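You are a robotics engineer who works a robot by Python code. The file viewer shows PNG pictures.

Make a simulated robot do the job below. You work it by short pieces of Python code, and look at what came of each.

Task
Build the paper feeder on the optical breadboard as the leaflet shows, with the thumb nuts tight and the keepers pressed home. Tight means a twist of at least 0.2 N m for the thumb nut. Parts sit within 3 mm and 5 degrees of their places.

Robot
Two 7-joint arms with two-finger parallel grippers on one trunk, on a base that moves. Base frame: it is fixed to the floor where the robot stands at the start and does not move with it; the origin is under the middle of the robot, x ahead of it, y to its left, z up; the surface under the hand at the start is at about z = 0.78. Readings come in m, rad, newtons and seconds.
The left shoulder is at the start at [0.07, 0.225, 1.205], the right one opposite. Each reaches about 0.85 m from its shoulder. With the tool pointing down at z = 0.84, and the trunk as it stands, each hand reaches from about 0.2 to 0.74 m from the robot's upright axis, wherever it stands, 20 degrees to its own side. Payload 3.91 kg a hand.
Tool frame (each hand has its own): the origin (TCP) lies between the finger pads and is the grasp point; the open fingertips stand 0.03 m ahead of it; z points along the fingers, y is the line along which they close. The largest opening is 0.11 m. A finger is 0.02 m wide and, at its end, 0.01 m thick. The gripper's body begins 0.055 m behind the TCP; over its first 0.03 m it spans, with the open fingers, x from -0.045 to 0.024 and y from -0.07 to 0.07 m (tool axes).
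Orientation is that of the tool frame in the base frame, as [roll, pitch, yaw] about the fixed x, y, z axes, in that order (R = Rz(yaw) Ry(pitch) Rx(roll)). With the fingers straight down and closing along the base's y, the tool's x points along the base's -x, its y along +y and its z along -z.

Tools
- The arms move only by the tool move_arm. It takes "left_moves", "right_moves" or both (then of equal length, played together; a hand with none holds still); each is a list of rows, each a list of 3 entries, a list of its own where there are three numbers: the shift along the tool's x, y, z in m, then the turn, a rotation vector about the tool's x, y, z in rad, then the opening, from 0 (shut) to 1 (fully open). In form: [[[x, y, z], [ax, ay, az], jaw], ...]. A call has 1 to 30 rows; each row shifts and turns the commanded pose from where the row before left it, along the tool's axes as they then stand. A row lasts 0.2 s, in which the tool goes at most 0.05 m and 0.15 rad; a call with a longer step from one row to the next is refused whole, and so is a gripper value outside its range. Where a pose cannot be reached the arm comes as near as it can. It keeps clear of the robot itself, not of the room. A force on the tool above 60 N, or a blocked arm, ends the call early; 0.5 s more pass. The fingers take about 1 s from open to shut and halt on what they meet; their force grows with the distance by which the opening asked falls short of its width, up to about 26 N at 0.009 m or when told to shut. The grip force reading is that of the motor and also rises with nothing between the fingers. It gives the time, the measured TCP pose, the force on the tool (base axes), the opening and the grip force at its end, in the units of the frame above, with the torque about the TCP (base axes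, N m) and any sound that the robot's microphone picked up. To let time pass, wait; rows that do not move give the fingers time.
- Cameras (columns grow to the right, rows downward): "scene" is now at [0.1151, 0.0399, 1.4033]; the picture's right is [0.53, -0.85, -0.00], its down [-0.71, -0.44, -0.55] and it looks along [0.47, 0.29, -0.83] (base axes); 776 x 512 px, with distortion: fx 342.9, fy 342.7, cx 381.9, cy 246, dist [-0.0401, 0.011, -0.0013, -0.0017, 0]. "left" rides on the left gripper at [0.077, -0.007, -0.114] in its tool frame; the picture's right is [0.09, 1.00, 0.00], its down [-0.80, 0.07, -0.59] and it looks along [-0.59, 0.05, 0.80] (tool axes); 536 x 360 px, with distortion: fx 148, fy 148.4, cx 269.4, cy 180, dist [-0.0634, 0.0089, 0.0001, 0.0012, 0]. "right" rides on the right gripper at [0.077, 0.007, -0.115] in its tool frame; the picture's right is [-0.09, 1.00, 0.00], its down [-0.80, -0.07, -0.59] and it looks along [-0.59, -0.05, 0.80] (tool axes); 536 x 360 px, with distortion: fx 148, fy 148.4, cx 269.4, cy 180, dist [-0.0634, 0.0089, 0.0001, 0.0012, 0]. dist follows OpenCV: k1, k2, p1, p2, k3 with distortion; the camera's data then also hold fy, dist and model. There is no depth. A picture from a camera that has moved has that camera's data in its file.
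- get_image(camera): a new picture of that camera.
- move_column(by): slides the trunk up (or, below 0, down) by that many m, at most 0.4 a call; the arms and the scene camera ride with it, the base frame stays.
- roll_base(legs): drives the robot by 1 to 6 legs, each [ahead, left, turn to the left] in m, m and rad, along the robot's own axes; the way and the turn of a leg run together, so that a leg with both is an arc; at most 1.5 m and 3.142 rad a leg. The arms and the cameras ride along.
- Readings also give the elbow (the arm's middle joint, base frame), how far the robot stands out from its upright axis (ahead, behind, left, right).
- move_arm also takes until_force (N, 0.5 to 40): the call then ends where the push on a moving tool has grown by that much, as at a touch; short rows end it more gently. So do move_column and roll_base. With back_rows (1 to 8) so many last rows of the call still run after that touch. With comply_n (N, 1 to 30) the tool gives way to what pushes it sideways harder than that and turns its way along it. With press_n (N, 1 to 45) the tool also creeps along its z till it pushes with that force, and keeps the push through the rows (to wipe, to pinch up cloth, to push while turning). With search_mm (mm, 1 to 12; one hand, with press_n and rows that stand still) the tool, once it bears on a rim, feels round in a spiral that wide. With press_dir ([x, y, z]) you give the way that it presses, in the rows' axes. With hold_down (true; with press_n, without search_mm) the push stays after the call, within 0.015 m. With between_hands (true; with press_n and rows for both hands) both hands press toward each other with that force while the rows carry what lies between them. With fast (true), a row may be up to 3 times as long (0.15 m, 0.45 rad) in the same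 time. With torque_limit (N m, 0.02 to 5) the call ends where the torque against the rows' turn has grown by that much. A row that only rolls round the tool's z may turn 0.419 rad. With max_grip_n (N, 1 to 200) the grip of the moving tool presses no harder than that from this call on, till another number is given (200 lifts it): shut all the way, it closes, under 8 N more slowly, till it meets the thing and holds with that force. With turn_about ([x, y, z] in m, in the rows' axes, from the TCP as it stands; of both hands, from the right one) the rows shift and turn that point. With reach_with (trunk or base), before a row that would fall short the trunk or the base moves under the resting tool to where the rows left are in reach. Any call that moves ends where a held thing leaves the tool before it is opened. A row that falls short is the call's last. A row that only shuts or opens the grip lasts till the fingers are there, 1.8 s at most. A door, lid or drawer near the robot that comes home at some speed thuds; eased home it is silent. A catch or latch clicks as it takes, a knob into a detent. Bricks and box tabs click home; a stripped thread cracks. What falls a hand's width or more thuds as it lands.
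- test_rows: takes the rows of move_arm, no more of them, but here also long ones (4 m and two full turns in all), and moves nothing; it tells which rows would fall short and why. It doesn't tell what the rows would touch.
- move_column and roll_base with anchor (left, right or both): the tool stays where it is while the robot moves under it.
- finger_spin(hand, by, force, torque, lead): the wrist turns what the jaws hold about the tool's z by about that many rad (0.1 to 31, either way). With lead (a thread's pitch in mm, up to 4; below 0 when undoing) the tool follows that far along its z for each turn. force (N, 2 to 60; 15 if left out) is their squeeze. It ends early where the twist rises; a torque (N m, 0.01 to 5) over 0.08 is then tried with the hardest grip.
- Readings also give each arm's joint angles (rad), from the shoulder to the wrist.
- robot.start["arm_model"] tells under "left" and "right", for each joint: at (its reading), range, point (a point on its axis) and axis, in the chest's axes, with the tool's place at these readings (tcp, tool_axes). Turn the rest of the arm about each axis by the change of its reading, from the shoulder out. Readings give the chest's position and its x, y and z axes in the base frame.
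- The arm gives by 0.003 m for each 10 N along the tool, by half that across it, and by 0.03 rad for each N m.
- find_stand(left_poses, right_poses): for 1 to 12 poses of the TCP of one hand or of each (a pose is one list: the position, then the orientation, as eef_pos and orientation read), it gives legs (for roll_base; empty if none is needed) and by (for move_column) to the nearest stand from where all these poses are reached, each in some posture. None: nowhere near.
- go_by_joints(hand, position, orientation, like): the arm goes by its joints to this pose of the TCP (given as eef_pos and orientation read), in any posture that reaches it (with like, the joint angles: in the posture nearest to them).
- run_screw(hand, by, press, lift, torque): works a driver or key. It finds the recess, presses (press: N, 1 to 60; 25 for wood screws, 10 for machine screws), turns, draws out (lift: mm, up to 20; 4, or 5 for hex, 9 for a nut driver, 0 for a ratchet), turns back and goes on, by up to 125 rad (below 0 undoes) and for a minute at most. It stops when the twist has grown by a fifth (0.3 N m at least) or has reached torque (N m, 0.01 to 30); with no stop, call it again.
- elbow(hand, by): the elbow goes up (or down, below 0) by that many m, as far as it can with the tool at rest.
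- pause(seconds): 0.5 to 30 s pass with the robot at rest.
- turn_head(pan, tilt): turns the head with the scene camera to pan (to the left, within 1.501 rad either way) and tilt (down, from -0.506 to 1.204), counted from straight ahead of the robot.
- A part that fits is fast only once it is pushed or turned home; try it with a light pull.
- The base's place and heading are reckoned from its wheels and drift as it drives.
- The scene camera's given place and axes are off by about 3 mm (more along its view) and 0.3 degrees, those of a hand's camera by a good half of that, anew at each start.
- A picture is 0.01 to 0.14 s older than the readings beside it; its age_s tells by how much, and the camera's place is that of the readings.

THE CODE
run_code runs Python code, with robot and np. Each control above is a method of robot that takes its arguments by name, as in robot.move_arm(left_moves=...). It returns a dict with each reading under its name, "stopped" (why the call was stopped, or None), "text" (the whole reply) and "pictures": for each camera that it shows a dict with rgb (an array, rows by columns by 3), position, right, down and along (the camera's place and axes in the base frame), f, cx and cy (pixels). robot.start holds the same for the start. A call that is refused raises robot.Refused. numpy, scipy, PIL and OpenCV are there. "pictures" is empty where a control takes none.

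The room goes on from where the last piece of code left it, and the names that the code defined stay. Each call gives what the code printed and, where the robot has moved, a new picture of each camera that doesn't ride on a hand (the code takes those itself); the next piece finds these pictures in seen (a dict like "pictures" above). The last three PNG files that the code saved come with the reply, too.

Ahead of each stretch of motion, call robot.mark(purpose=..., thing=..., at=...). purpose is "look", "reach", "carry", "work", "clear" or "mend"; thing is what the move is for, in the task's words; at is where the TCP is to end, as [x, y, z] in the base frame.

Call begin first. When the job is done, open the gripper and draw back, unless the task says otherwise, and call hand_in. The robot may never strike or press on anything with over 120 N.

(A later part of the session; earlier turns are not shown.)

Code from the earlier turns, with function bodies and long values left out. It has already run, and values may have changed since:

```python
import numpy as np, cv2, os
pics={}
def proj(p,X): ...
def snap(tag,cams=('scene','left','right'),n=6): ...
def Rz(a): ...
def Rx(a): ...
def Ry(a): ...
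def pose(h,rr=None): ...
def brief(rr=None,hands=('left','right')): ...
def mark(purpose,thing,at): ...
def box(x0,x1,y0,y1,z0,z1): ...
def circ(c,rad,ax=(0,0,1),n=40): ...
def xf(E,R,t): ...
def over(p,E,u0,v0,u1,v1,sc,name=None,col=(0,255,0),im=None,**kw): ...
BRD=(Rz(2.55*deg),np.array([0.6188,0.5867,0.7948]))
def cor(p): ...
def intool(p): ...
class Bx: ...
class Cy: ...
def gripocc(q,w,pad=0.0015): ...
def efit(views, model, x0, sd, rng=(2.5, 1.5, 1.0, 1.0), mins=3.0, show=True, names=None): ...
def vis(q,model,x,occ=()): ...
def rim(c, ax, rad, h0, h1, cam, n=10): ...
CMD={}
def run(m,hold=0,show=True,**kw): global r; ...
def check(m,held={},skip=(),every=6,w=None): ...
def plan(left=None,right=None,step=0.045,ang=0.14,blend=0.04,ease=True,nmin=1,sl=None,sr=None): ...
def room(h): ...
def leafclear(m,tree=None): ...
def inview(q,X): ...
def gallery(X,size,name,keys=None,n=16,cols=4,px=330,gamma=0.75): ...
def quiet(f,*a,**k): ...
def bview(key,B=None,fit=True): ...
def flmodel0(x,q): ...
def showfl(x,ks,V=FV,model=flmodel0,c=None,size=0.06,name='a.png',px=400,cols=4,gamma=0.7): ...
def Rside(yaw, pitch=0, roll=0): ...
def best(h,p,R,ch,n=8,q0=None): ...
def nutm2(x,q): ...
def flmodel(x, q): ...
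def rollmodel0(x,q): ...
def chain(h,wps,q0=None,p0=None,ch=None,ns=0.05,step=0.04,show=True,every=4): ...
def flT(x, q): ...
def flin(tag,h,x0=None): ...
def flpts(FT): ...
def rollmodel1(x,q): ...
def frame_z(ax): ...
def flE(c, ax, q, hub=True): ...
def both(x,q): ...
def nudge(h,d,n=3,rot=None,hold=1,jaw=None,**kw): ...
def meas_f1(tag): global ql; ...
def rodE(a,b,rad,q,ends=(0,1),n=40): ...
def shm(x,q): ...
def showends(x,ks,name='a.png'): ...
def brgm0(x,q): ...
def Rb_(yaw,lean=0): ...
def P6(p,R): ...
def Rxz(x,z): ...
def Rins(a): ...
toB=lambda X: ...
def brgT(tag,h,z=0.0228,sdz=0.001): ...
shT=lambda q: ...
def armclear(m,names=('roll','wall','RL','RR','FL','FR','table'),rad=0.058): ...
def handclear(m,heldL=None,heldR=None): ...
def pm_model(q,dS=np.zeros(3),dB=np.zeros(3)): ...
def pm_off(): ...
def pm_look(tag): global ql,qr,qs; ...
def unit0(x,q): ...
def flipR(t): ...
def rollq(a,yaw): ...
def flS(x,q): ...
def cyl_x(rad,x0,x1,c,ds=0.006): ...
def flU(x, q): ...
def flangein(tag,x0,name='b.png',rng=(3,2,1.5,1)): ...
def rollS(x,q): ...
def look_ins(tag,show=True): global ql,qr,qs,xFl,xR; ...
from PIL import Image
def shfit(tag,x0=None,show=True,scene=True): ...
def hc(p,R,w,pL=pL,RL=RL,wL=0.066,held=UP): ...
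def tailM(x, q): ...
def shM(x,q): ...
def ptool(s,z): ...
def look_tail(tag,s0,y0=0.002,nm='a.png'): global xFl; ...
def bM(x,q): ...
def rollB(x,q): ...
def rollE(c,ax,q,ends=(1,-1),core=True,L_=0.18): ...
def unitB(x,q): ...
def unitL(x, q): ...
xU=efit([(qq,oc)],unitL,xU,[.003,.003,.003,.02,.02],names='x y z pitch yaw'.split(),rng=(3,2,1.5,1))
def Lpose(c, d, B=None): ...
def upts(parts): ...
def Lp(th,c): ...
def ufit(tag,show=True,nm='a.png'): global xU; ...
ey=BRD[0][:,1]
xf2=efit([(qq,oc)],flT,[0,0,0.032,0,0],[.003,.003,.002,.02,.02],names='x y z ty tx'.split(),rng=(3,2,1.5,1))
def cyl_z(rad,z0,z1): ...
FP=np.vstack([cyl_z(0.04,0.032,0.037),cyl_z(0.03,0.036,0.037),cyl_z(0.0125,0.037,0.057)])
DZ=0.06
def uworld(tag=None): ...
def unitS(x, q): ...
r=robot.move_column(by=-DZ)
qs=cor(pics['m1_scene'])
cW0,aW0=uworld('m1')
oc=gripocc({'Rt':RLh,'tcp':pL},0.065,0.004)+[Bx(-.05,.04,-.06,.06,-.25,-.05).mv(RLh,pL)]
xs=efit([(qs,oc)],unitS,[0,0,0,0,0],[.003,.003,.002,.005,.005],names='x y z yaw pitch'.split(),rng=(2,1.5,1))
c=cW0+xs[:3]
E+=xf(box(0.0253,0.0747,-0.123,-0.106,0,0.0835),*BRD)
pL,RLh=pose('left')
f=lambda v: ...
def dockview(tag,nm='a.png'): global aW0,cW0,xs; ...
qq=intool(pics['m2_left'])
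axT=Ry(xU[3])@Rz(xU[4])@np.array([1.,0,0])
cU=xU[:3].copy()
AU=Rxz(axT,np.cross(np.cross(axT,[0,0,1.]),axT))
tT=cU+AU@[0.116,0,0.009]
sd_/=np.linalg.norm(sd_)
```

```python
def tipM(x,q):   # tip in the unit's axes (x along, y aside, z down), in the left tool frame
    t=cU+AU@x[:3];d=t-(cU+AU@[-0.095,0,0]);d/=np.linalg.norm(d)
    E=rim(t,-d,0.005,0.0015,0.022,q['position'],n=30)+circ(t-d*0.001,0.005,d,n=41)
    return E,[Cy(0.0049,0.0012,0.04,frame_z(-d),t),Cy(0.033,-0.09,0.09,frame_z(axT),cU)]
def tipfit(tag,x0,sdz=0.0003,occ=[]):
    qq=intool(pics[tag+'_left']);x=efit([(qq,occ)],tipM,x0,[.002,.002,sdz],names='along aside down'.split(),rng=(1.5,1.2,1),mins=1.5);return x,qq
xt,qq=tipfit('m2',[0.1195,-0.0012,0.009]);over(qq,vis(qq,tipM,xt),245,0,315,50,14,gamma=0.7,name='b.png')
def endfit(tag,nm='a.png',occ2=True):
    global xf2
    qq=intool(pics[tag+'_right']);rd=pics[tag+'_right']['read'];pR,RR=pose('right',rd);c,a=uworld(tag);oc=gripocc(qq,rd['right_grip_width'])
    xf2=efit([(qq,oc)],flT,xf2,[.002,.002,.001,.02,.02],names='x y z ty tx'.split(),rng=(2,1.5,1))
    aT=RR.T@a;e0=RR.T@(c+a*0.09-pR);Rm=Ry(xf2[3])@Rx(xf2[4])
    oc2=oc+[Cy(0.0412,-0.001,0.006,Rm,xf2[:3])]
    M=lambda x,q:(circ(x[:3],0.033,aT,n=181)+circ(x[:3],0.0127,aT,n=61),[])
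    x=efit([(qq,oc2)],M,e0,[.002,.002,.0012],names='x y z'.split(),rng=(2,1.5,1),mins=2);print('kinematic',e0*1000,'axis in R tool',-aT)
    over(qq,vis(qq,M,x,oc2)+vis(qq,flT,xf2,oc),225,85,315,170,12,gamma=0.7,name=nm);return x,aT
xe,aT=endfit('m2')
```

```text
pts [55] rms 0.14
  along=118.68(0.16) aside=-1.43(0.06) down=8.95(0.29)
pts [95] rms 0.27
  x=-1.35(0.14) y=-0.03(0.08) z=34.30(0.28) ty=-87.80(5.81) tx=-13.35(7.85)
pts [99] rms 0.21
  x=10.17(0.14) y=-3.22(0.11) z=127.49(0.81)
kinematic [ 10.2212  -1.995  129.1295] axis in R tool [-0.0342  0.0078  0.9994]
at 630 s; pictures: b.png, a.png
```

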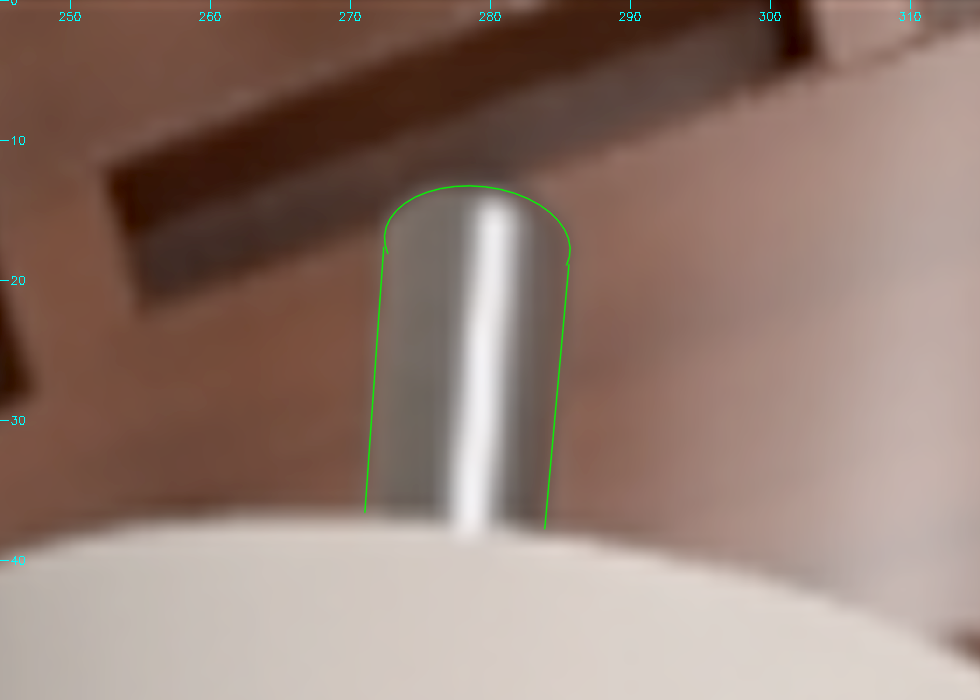

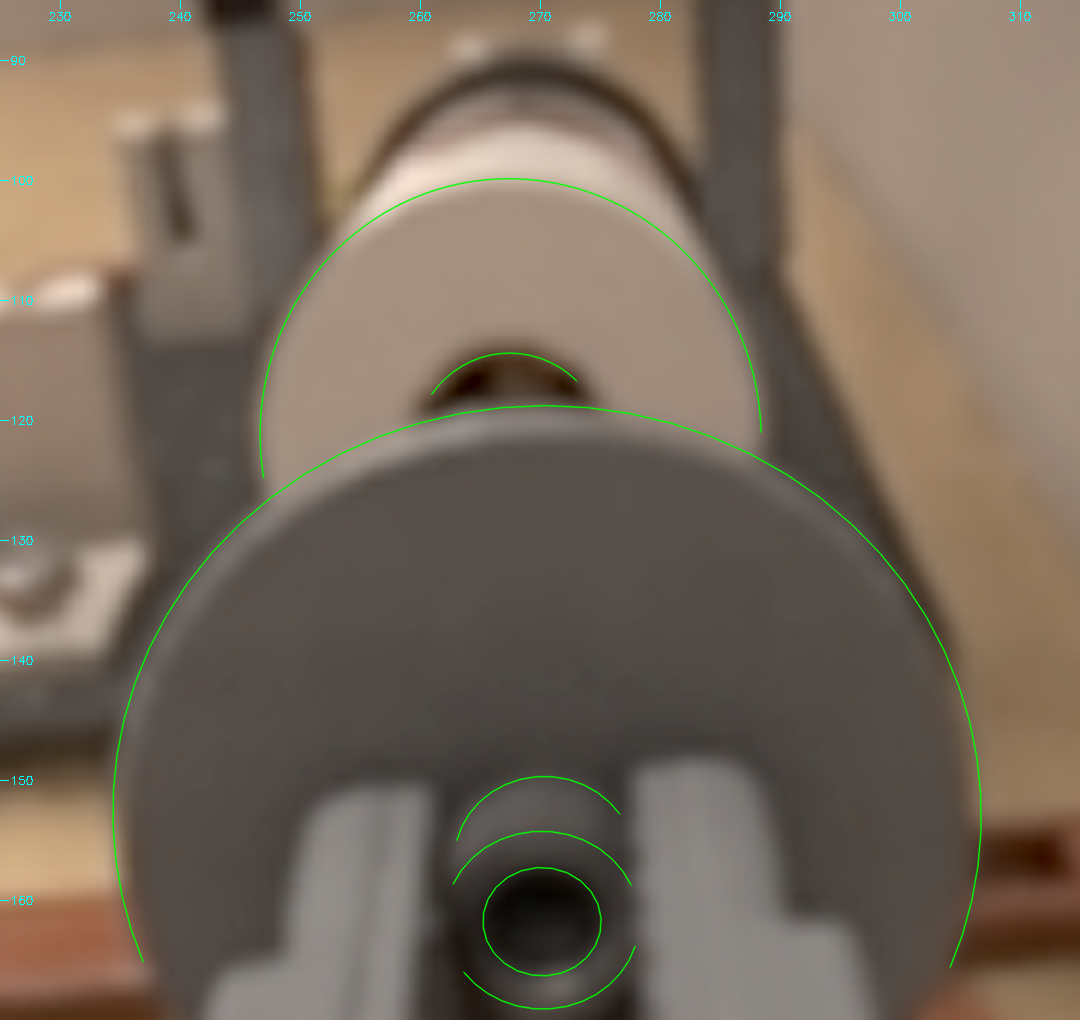

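```python
def fl2E(c,ax,q,rp=0.0122):   # c: centre of the disc's hub-side face; ax toward the plug
    F=frame_z(ax)
    E=circ(c+ax*0.0003,0.0398,ax,n=121)+circ(c+ax*0.0047,0.0398,ax,n=121)+circ(c-ax*0.0128,0.0083,ax,n=49)+circ(c-ax*0.013,0.0055,ax,n=49)+rim(c,ax,rp,0.007,0.023,q['position'],n=20)+circ(c+ax*0.0245,rp-0.0004,ax,n=49)
    return E,[Cy(0.0397,0.0004,0.0046,F,c),Cy(0.0082,-0.0127,0,F,c),Cy(rp-0.0005,0,0.0244,F,c)]
pR,RR=pose('right');qs=cor(pics['m2_scene']);qr=intool(pics['m2_right']);qr['isR']=1
def fl2M(x,q):
    ax=Ry(x[3])@Rx(x[4])@np.array([0,0,1.])
    if q.get('isR'): return fl2E(x[:3],ax,q,x[8])
    return fl2E(pR+RR@x[:3]+x[5:8],RR@ax,q,x[8])
ocs=gripocc({'Rt':RR,'tcp':pR},0.0165,0.001);ocr=gripocc(qr,0.0165)
x=efit([(qr,ocr),(qs,ocs)],fl2M,[0,0,0.0323,-0.01,0,0,0,0,0.0122],[.002,.001,.001,.05,.01,.002,.002,.002,.001],names='x y z ty tx ox oy oz rp'.split(),rng=(1.5,1.2,1),mins=2)
over(qs,vis(qs,fl2M,x,ocs),490,200,545,255,18,gamma=0.7,name='a.png');over(qr,vis(qr,fl2M,x,ocr),225,110,315,195,11,gamma=0.6,name='b.png');xF2=x
```

```text
pts [158, 196] rms 0.22
  x=-1.24(0.08) y=-0.19(0.06) z=35.32(0.24) ty=-40.12(4.48) tx=11.96(4.09) ox=0.41(1.18) oy=-2.02(0.54) oz=1.04(1.48) rp=12.32(0.32)
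at 630 s; pictures: a.png, b.png
```

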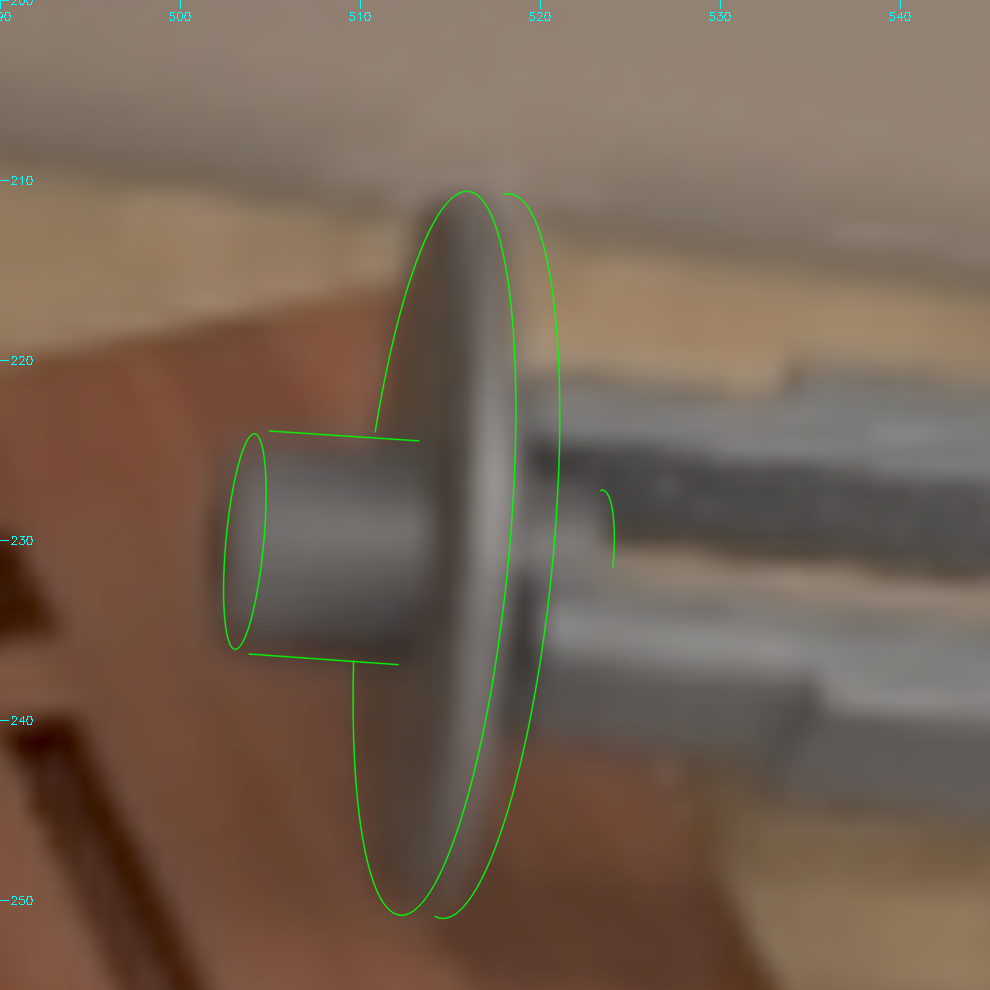

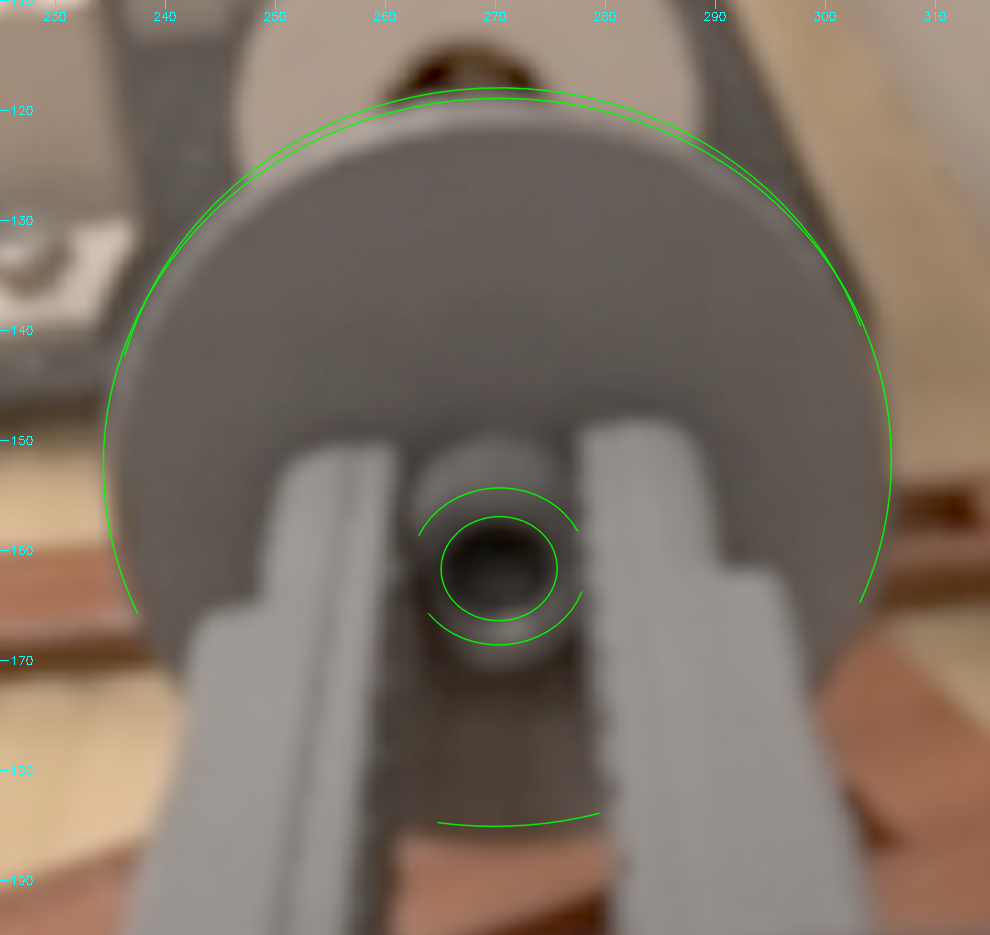

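```python
def fl2E(c,ax,q,rp=0.0122):   # c: centre of the disc's hub-side face; ax toward the plug
    F=frame_z(ax);v=(q['position']-c);side=abs(v@ax)/np.linalg.norm(v)<0.5
    E=(circ(c+ax*0.0003,0.0396,ax,n=121)+circ(c+ax*0.0047,0.0396,ax,n=121)) if side else circ(c+ax*0.002,0.040,ax,n=121)
    E+=circ(c-ax*0.013,0.0052,ax,n=49)+rim(c,ax,rp,0.007,0.023,q['position'],n=20)+circ(c+ax*0.0245,rp-0.0004,ax,n=49)
    return E,[Cy(0.0394,0.0004,0.0046,F,c),Cy(0.0082,-0.0127,0,F,c),Cy(rp-0.0005,0,0.0244,F,c)]
for ty0 in (-0.04,0.0):
    x=efit([(qr,ocr),(qs,ocs)],fl2M,[0,0,0.0323,ty0,0,0,0.0035,0,0.0122],[.002,.001,.0006,.05,.01,.002,.002,.002,.001],names='x y z ty tx ox oy oz rp'.split(),rng=(1.2,1,1),mins=2)
over(qs,vis(qs,fl2M,x,ocs),490,200,545,255,18,gamma=0.7,name='a.png');over(qr,vis(qr,fl2M,x,ocr),225,110,315,195,11,gamma=0.6,name='b.png');xF2=x
```

```text
pts [108, 237] rms 0.16
  x=-1.41(0.10) y=-0.20(0.07) z=33.89(0.26) ty=-95.70(3.97) tx=-2.42(3.00) ox=-0.16(1.17) oy=1.21(0.54) oz=1.19(1.46) rp=12.17(0.29)
pts [108, 239] rms 0.16
  x=-1.41(0.10) y=-0.20(0.07) z=33.89(0.26) ty=-95.26(3.97) tx=-2.53(3.00) ox=-0.15(1.17) oy=1.21(0.54) oz=1.17(1.46) rp=12.17(0.29)
at 630 s; pictures: a.png, b.png
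```

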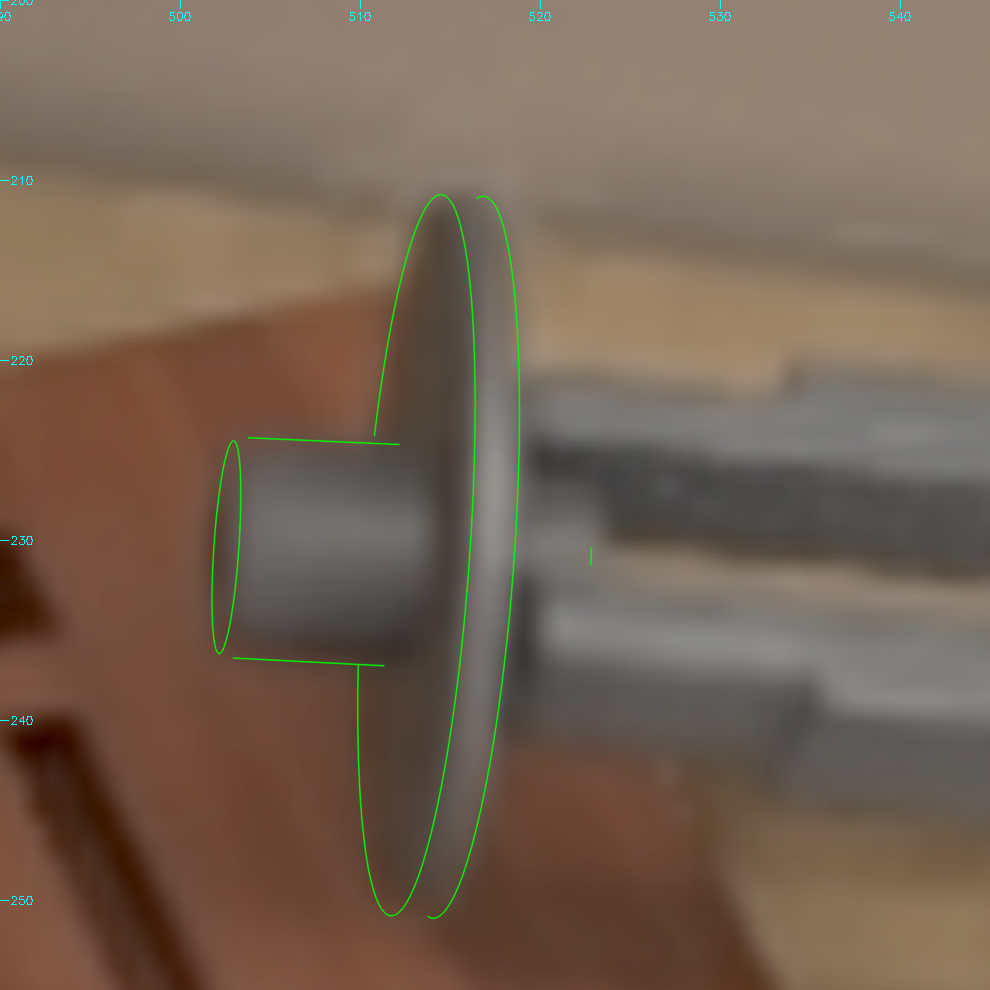

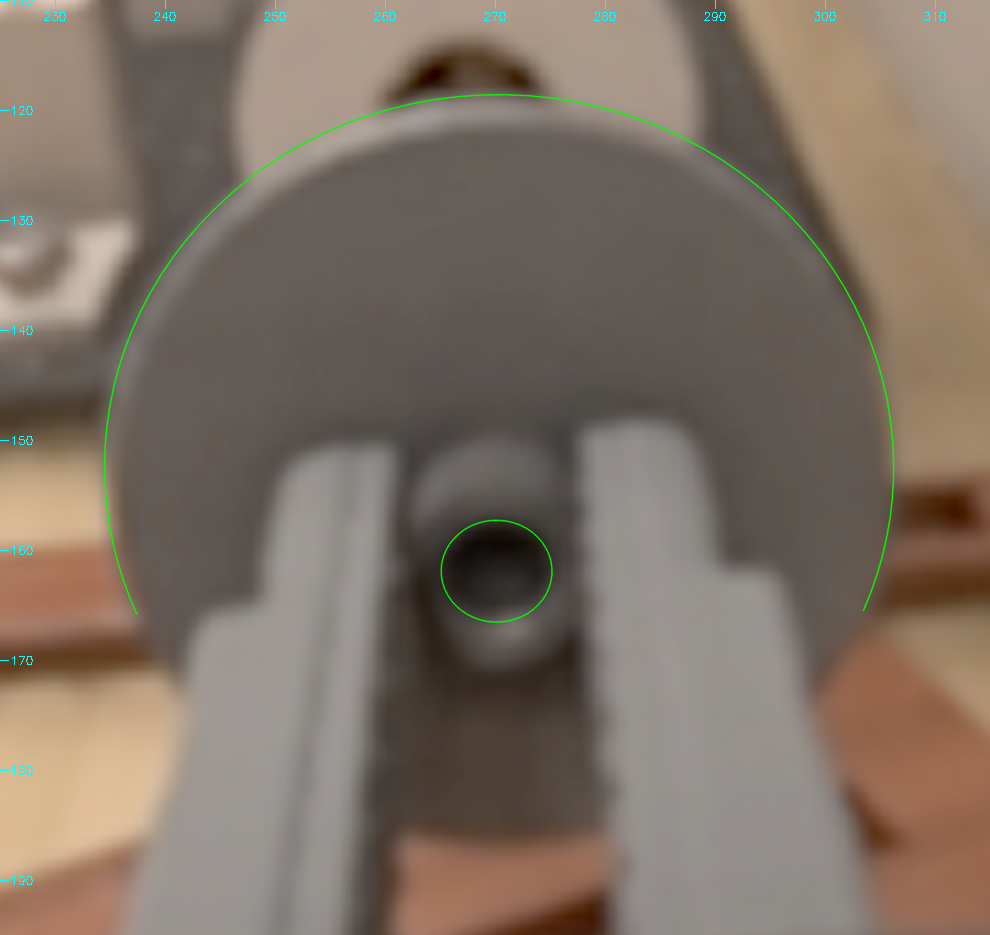

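```python
def fl2fit(tag,x0,show=False):
    global pR,RR
    pR,RR=pose('right',pics[tag+'_right']['read']);qs=cor(pics[tag+'_scene']);qr=intool(pics[tag+'_right']);qr['isR']=1
    ocs=gripocc({'Rt':RR,'tcp':pR},0.0165,0.001);ocr=gripocc(qr,0.0165);c,a=uworld(tag);ocs=ocs+[Cy(0.034,-0.092,0.092,frame_z(a),c)]
    x=efit([(qr,ocr),(qs,ocs)],fl2M,x0,[.002,.001,.001,.05,.01,.002,.002,.002,0],names='x y z ty tx ox oy oz rp'.split(),rng=(1.5,1.2,1,1),mins=2)
    if show:
        u,v=proj(qs,pR+RR@x[:3])[0];over(qs,vis(qs,fl2M,x,ocs),u-55,v-28,u+20,v+28,18,gamma=0.7,name='a.png')
    return x
for tg in ('m0','m1','m2'): print(tg,pics[tg+'_right']['read']['clock']);x=fl2fit(tg,xF2)
a_=pics['m0_right']['rgb'][110:195,225:315].astype(int);b_=pics['m2_right']['rgb'][110:195,225:315].astype(int);c_=pics['l2_right']['rgb'][110:195,225:315]
Image.fromarray(np.hstack([c_,a_,b_]).astype(np.uint8)).resize((1566,493),Image.LANCZOS).save('a.png')
```

```text
m0 626.7
pts [104, 246] rms 0.18
  x=-2.04(0.12) y=-0.24(0.07) z=34.76(0.31) ty=-104.82(3.42) tx=-1.65(2.87) ox=-0.93(1.14) oy=1.21(0.56) oz=1.82(1.43)
m1 628.0
pts [106, 241] rms 0.14
  x=-1.52(0.11) y=-0.21(0.07) z=34.29(0.26) ty=-98.40(3.53) tx=-0.95(2.93) ox=-0.23(1.16) oy=1.35(0.53) oz=1.95(1.44)
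m2 630.5
pts [106, 237] rms 0.14
  x=-1.54(0.10) y=-0.23(0.06) z=34.40(0.26) ty=-95.24(3.96) tx=-2.10(2.98) ox=-0.32(1.15) oy=0.80(0.54) oz=1.60(1.46)
at 630 s; pictures: a.png
```

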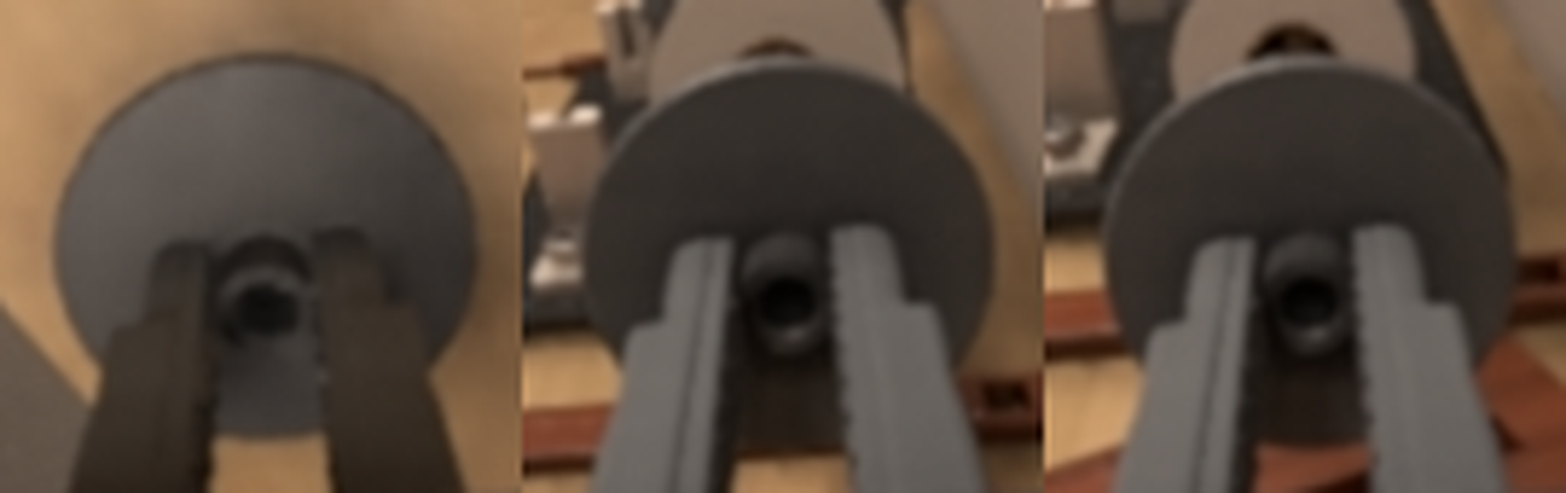

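```python
xF2=x;pR,RR=pose('right');CMD['right']=(pR,RR)
axF=Ry(-0.096)@Rx(-0.002)@np.array([0,0,1.]);mouth=np.array([-0.0015,-0.0002,0.0342])+axF*0.025
tipR=np.array([0.00225,-0.0020,0.0991]);dsh=np.array([0.010,0.001,1.0])
Rn=RR@Ry(0.094);pn=pR+RR@(tipR-dsh*0.0045)-Rn@mouth
print('flange axis world',Rn@axF@BRD[0],'shaft',RR@dsh@BRD[0])
m=plan(right=[(pn,Rn,0.0)],step=0.012,ang=0.04);check(m,held={'right':FP});armclear(m,names=('wall','beam','pegs','table'),rad=0.05);leafclear(m)
mark('carry','flange 2 onto the shaft',pn+Rn@axF*0.053)
run(m,hold=1)
snap('m3')
xF2=fl2fit('m3',xF2,True)
qq=intool(pics['m3_left']);over(qq,vis(qq,tipM,xt),245,0,315,50,16,gamma=0.6,name='b.png')
```

```text
flange axis world [-0.0008  0.9983 -0.0587] shaft [-0.0018  0.999  -0.0468]
3 rows: every row is in reach
 clearance right {}
   2 [0.675 0.153 0.889] [ 0.93  0.66 -1.55  0.82 -0.06  1.45 -2.26] e 0.000 elbow [ 0.39 -0.07  1.1 ]
 arm right {'beam': (0.024, 2), 'table': (0.05, 2)}
right {'body': (np.float64(0.242), 0), 'cam': (np.float64(0.268), 0), 'fing': (np.float64(0.345), 0), 'arm': (np.float64(0.047), 0)}
  meas-cmd right [-0.4  0.3  1. ] [ 0.03 -0.03 -0.05]
t 631.5 stopped None
  right [0.6779 0.1541 0.8864] rpy* [-178.57   87.83   92.85] F [0.3, 0.1, -0.1] M [-0.02, 0.0, 0.01] w 0.0164 gf 25.5 q [ 0.93  0.66 -1.55  0.82 -0.05  1.46 -2.26]
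  > right joints allow a turn about the tool's z of: [5.236, -1.571]
pts [92, 198] rms 0.19
  x=-1.95(0.15) y=-0.37(0.09) z=34.91(0.37) ty=-103.54(4.72) tx=-1.05(3.31) ox=-0.46(1.16) oy=-0.29(0.54) oz=1.76(1.48)
at 632 s; pictures: scene, a.png, b.png
```

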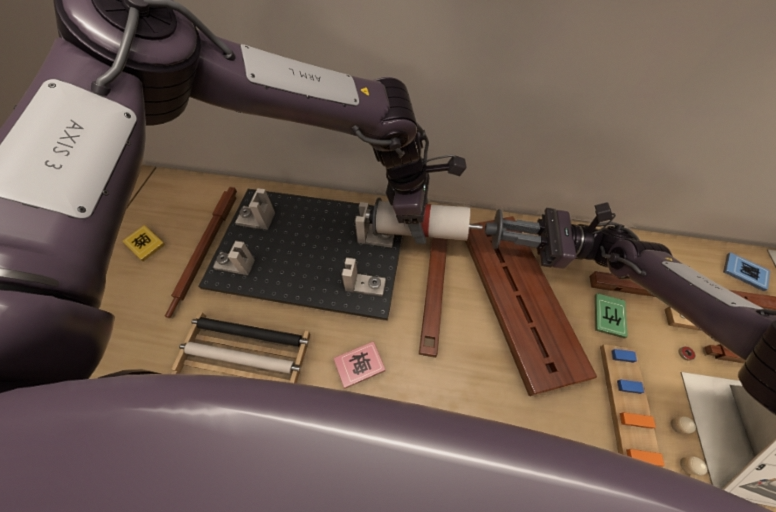

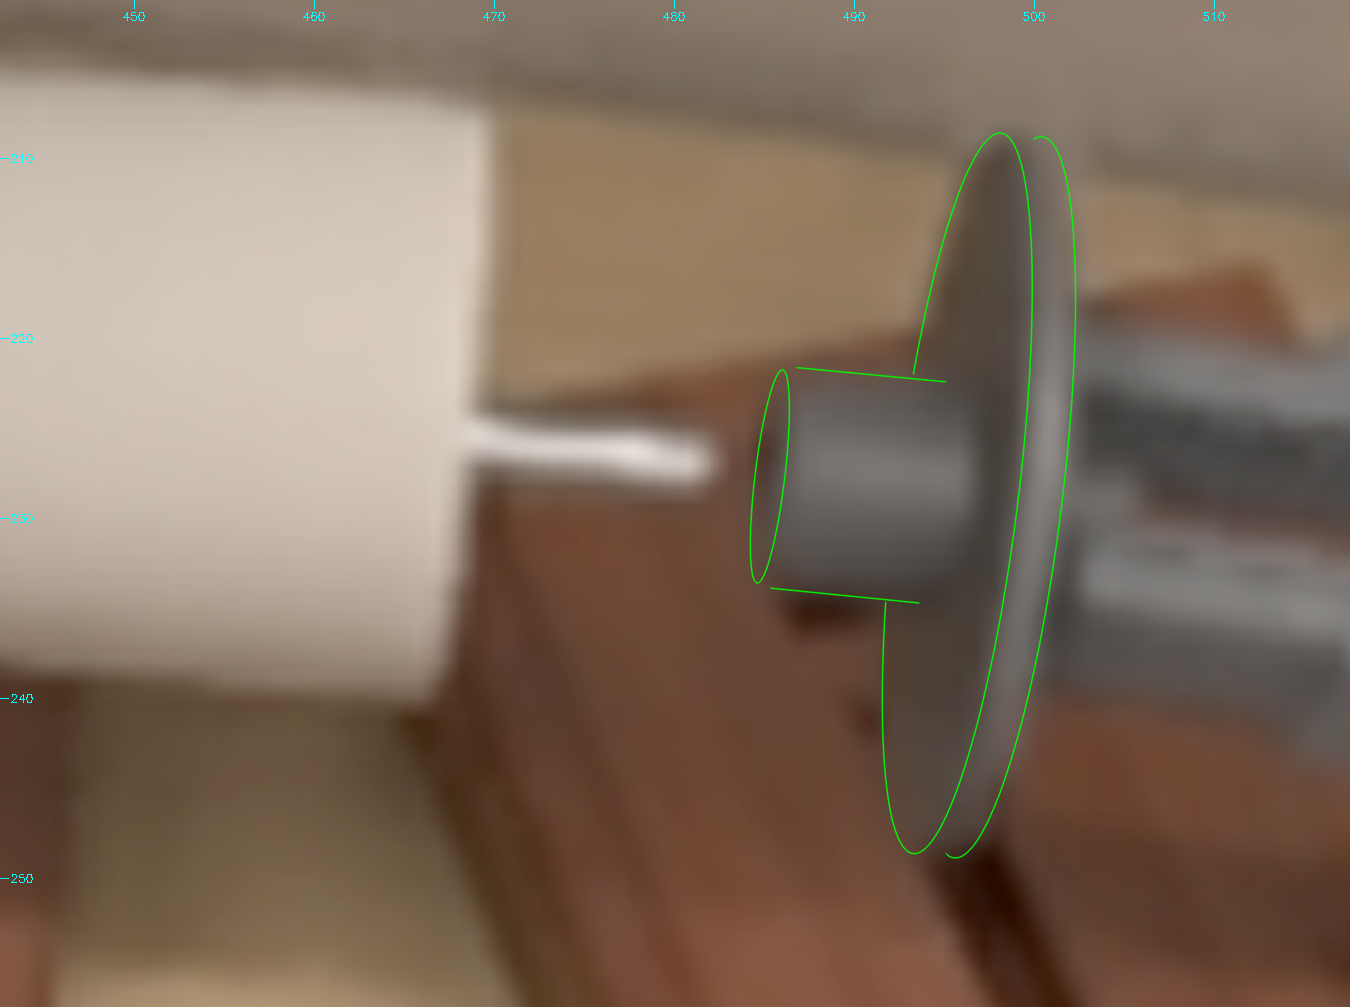

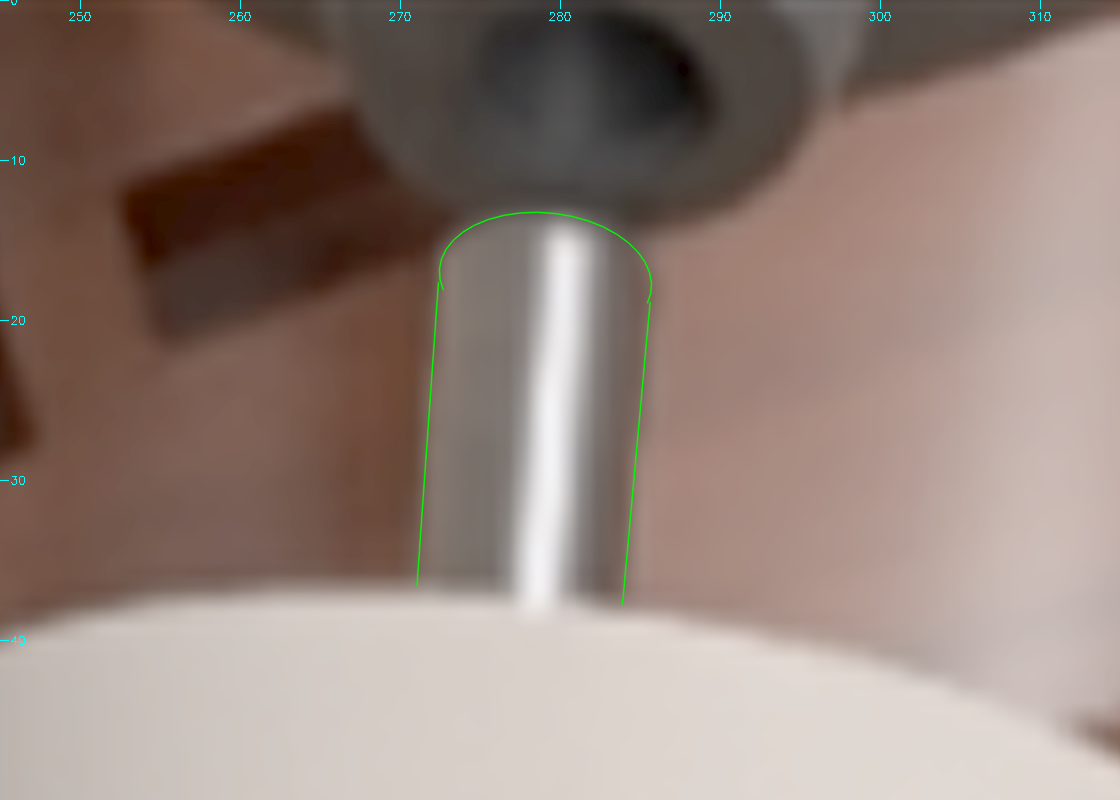

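```python
def mouthM(x,q):
    c=cU+AU@x[:3];d=AU@np.array([1,0,0.03])
    return circ(c,0.0057,d,n=49)+circ(c+d*0.0008,0.0121,d,n=81),[Cy(0.0052,-0.03,0.0,frame_z(d),cU+AU@xt)]
qq=intool(pics['m3_left'])
xm=efit([(qq,[])],mouthM,[0.1255,0.0,0.009],[.003,.002,.003],names='along aside down'.split(),rng=(2.5,2,1.5,1),mins=1.5)
over(qq,vis(qq,tipM,xt)+vis(qq,mouthM,xm),255,0,305,30,22,gamma=0.6,name='b.png')
xe,aT=endfit('m3')
tipR=xe+aT*0.0287+np.array([-0.00895,0.00143,0]);print('tip - mouth in R tool',(tipR-mouth)*1000)
```

```text
pts [48] rms 0.22
  along=125.56(0.74) aside=-0.07(0.15) down=10.60(1.59)
pts [88] rms 0.25
  x=-2.03(0.19) y=-0.39(0.09) z=35.31(0.34) ty=-101.15(5.56) tx=3.31(8.89)
pts [49] rms 0.21
  x=0.45(0.23) y=-0.51(0.19) z=93.22(1.13)
kinematic [-0.2708  0.1025 93.9904] axis in R tool [-0.1284  0.0068  0.9917]
tip - mouth in R tool [-0.9182  0.8711  5.6767]
at 632 s; pictures: b.png, a.png
```

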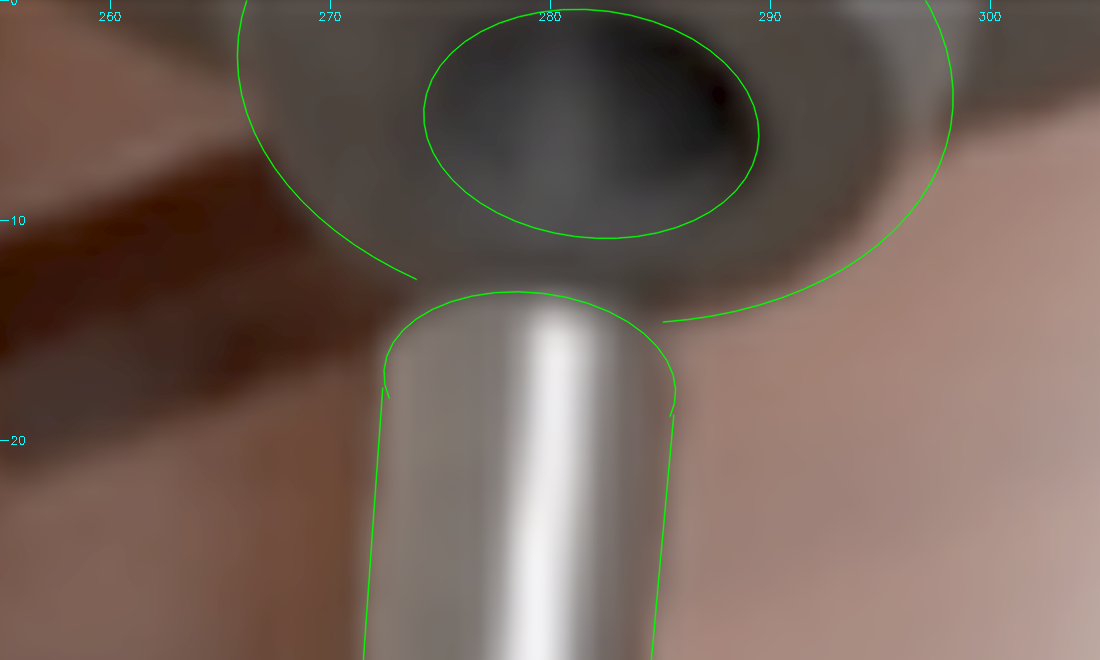

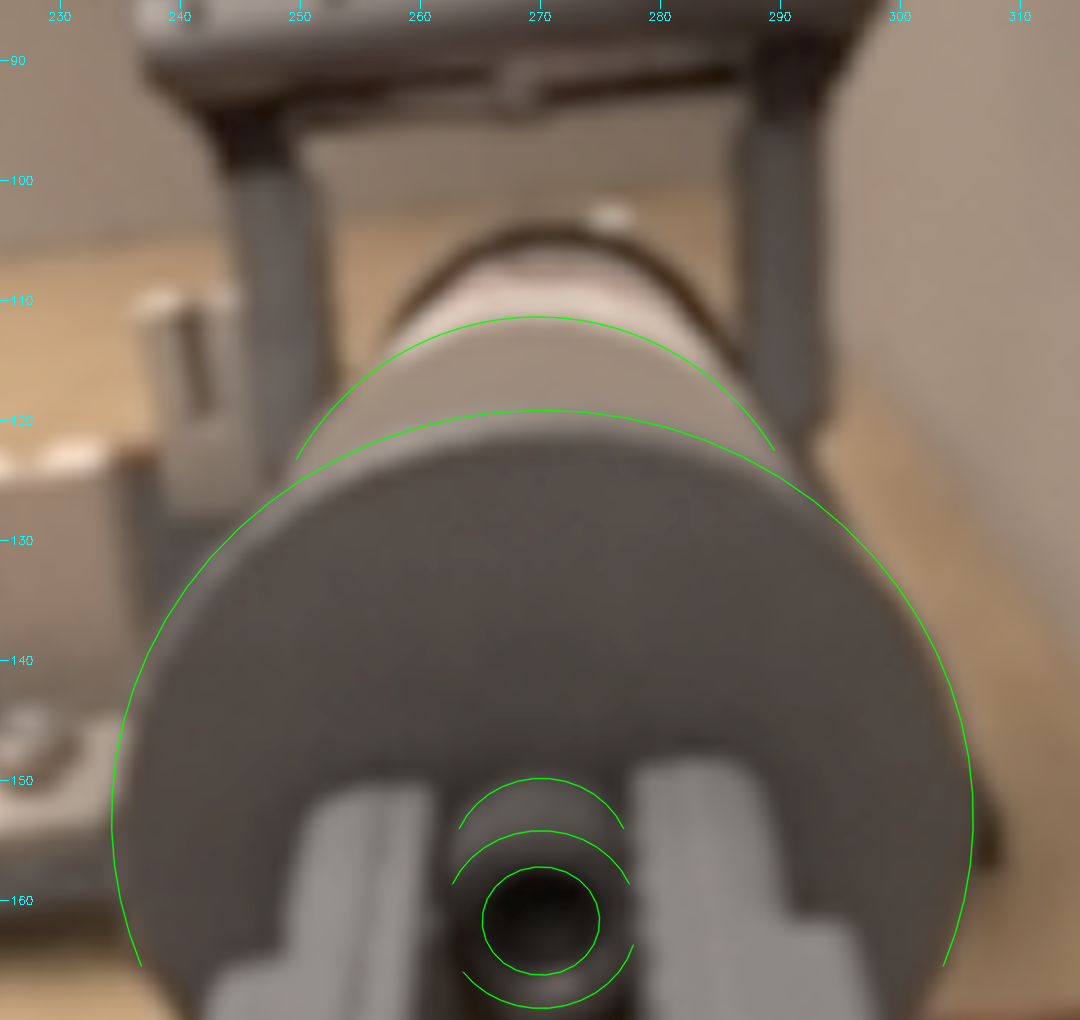

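```python
dsh=np.array([-0.086,0.001,1.0]);dsh/=np.linalg.norm(dsh)
row=lambda v,w=(0,0,0),j=0.0:[[float(a) for a in v],[float(a) for a in w],float(j)]
run({'right_moves':[row(dsh*0.001+[0.0003,0.0012,0])]+[row(dsh*0.0015)]*4+[row(dsh*0.003)]*4},hold=2,until_force=4);brief(hands=('left',))
snap('m4');xF2=fl2fit('m4',xF2,True)
qq=intool(pics['m4_left']);over(qq,vis(qq,tipM,xt),235,0,325,55,14,gamma=0.6,name='b.png')
```

```text
meas-cmd right [ 0.3 -0.   1.4] [ 0.03 -0.03  0.23]
t 634.7 stopped None
  right [0.6794 0.1728 0.8862] rpy* [-178.51   87.83   93.2 ] F [-0.2, 0.7, 1.0] M [-0.04, 0.01, -0.02] w 0.0164 gf 25.6 q [ 0.93  0.64 -1.55  0.84 -0.04  1.42 -2.25]
  > right joints allow a turn about the tool's z of: [5.236, -1.745]
t 634.7 stopped None
  left [0.6742 0.3429 0.8873] rpy* [ 0.09 16.33 90.85] F [0.5, -1.5, -3.6] M [-0.04, -0.04, -0.05] w 0.065 gf 25.9 q [ 1.75  0.25 -2.23  1.38 -0.71  0.38 -1.87]
  > right joints allow a turn about the tool's z of: [5.236, -1.745]
pts [98, 225] rms 0.17
  x=-1.91(0.12) y=-0.33(0.08) z=35.03(0.35) ty=-102.59(4.79) tx=-1.90(3.39) ox=-1.13(1.20) oy=-0.58(0.49) oz=1.10(1.48)
at 635 s; pictures: scene, a.png, b.png
```

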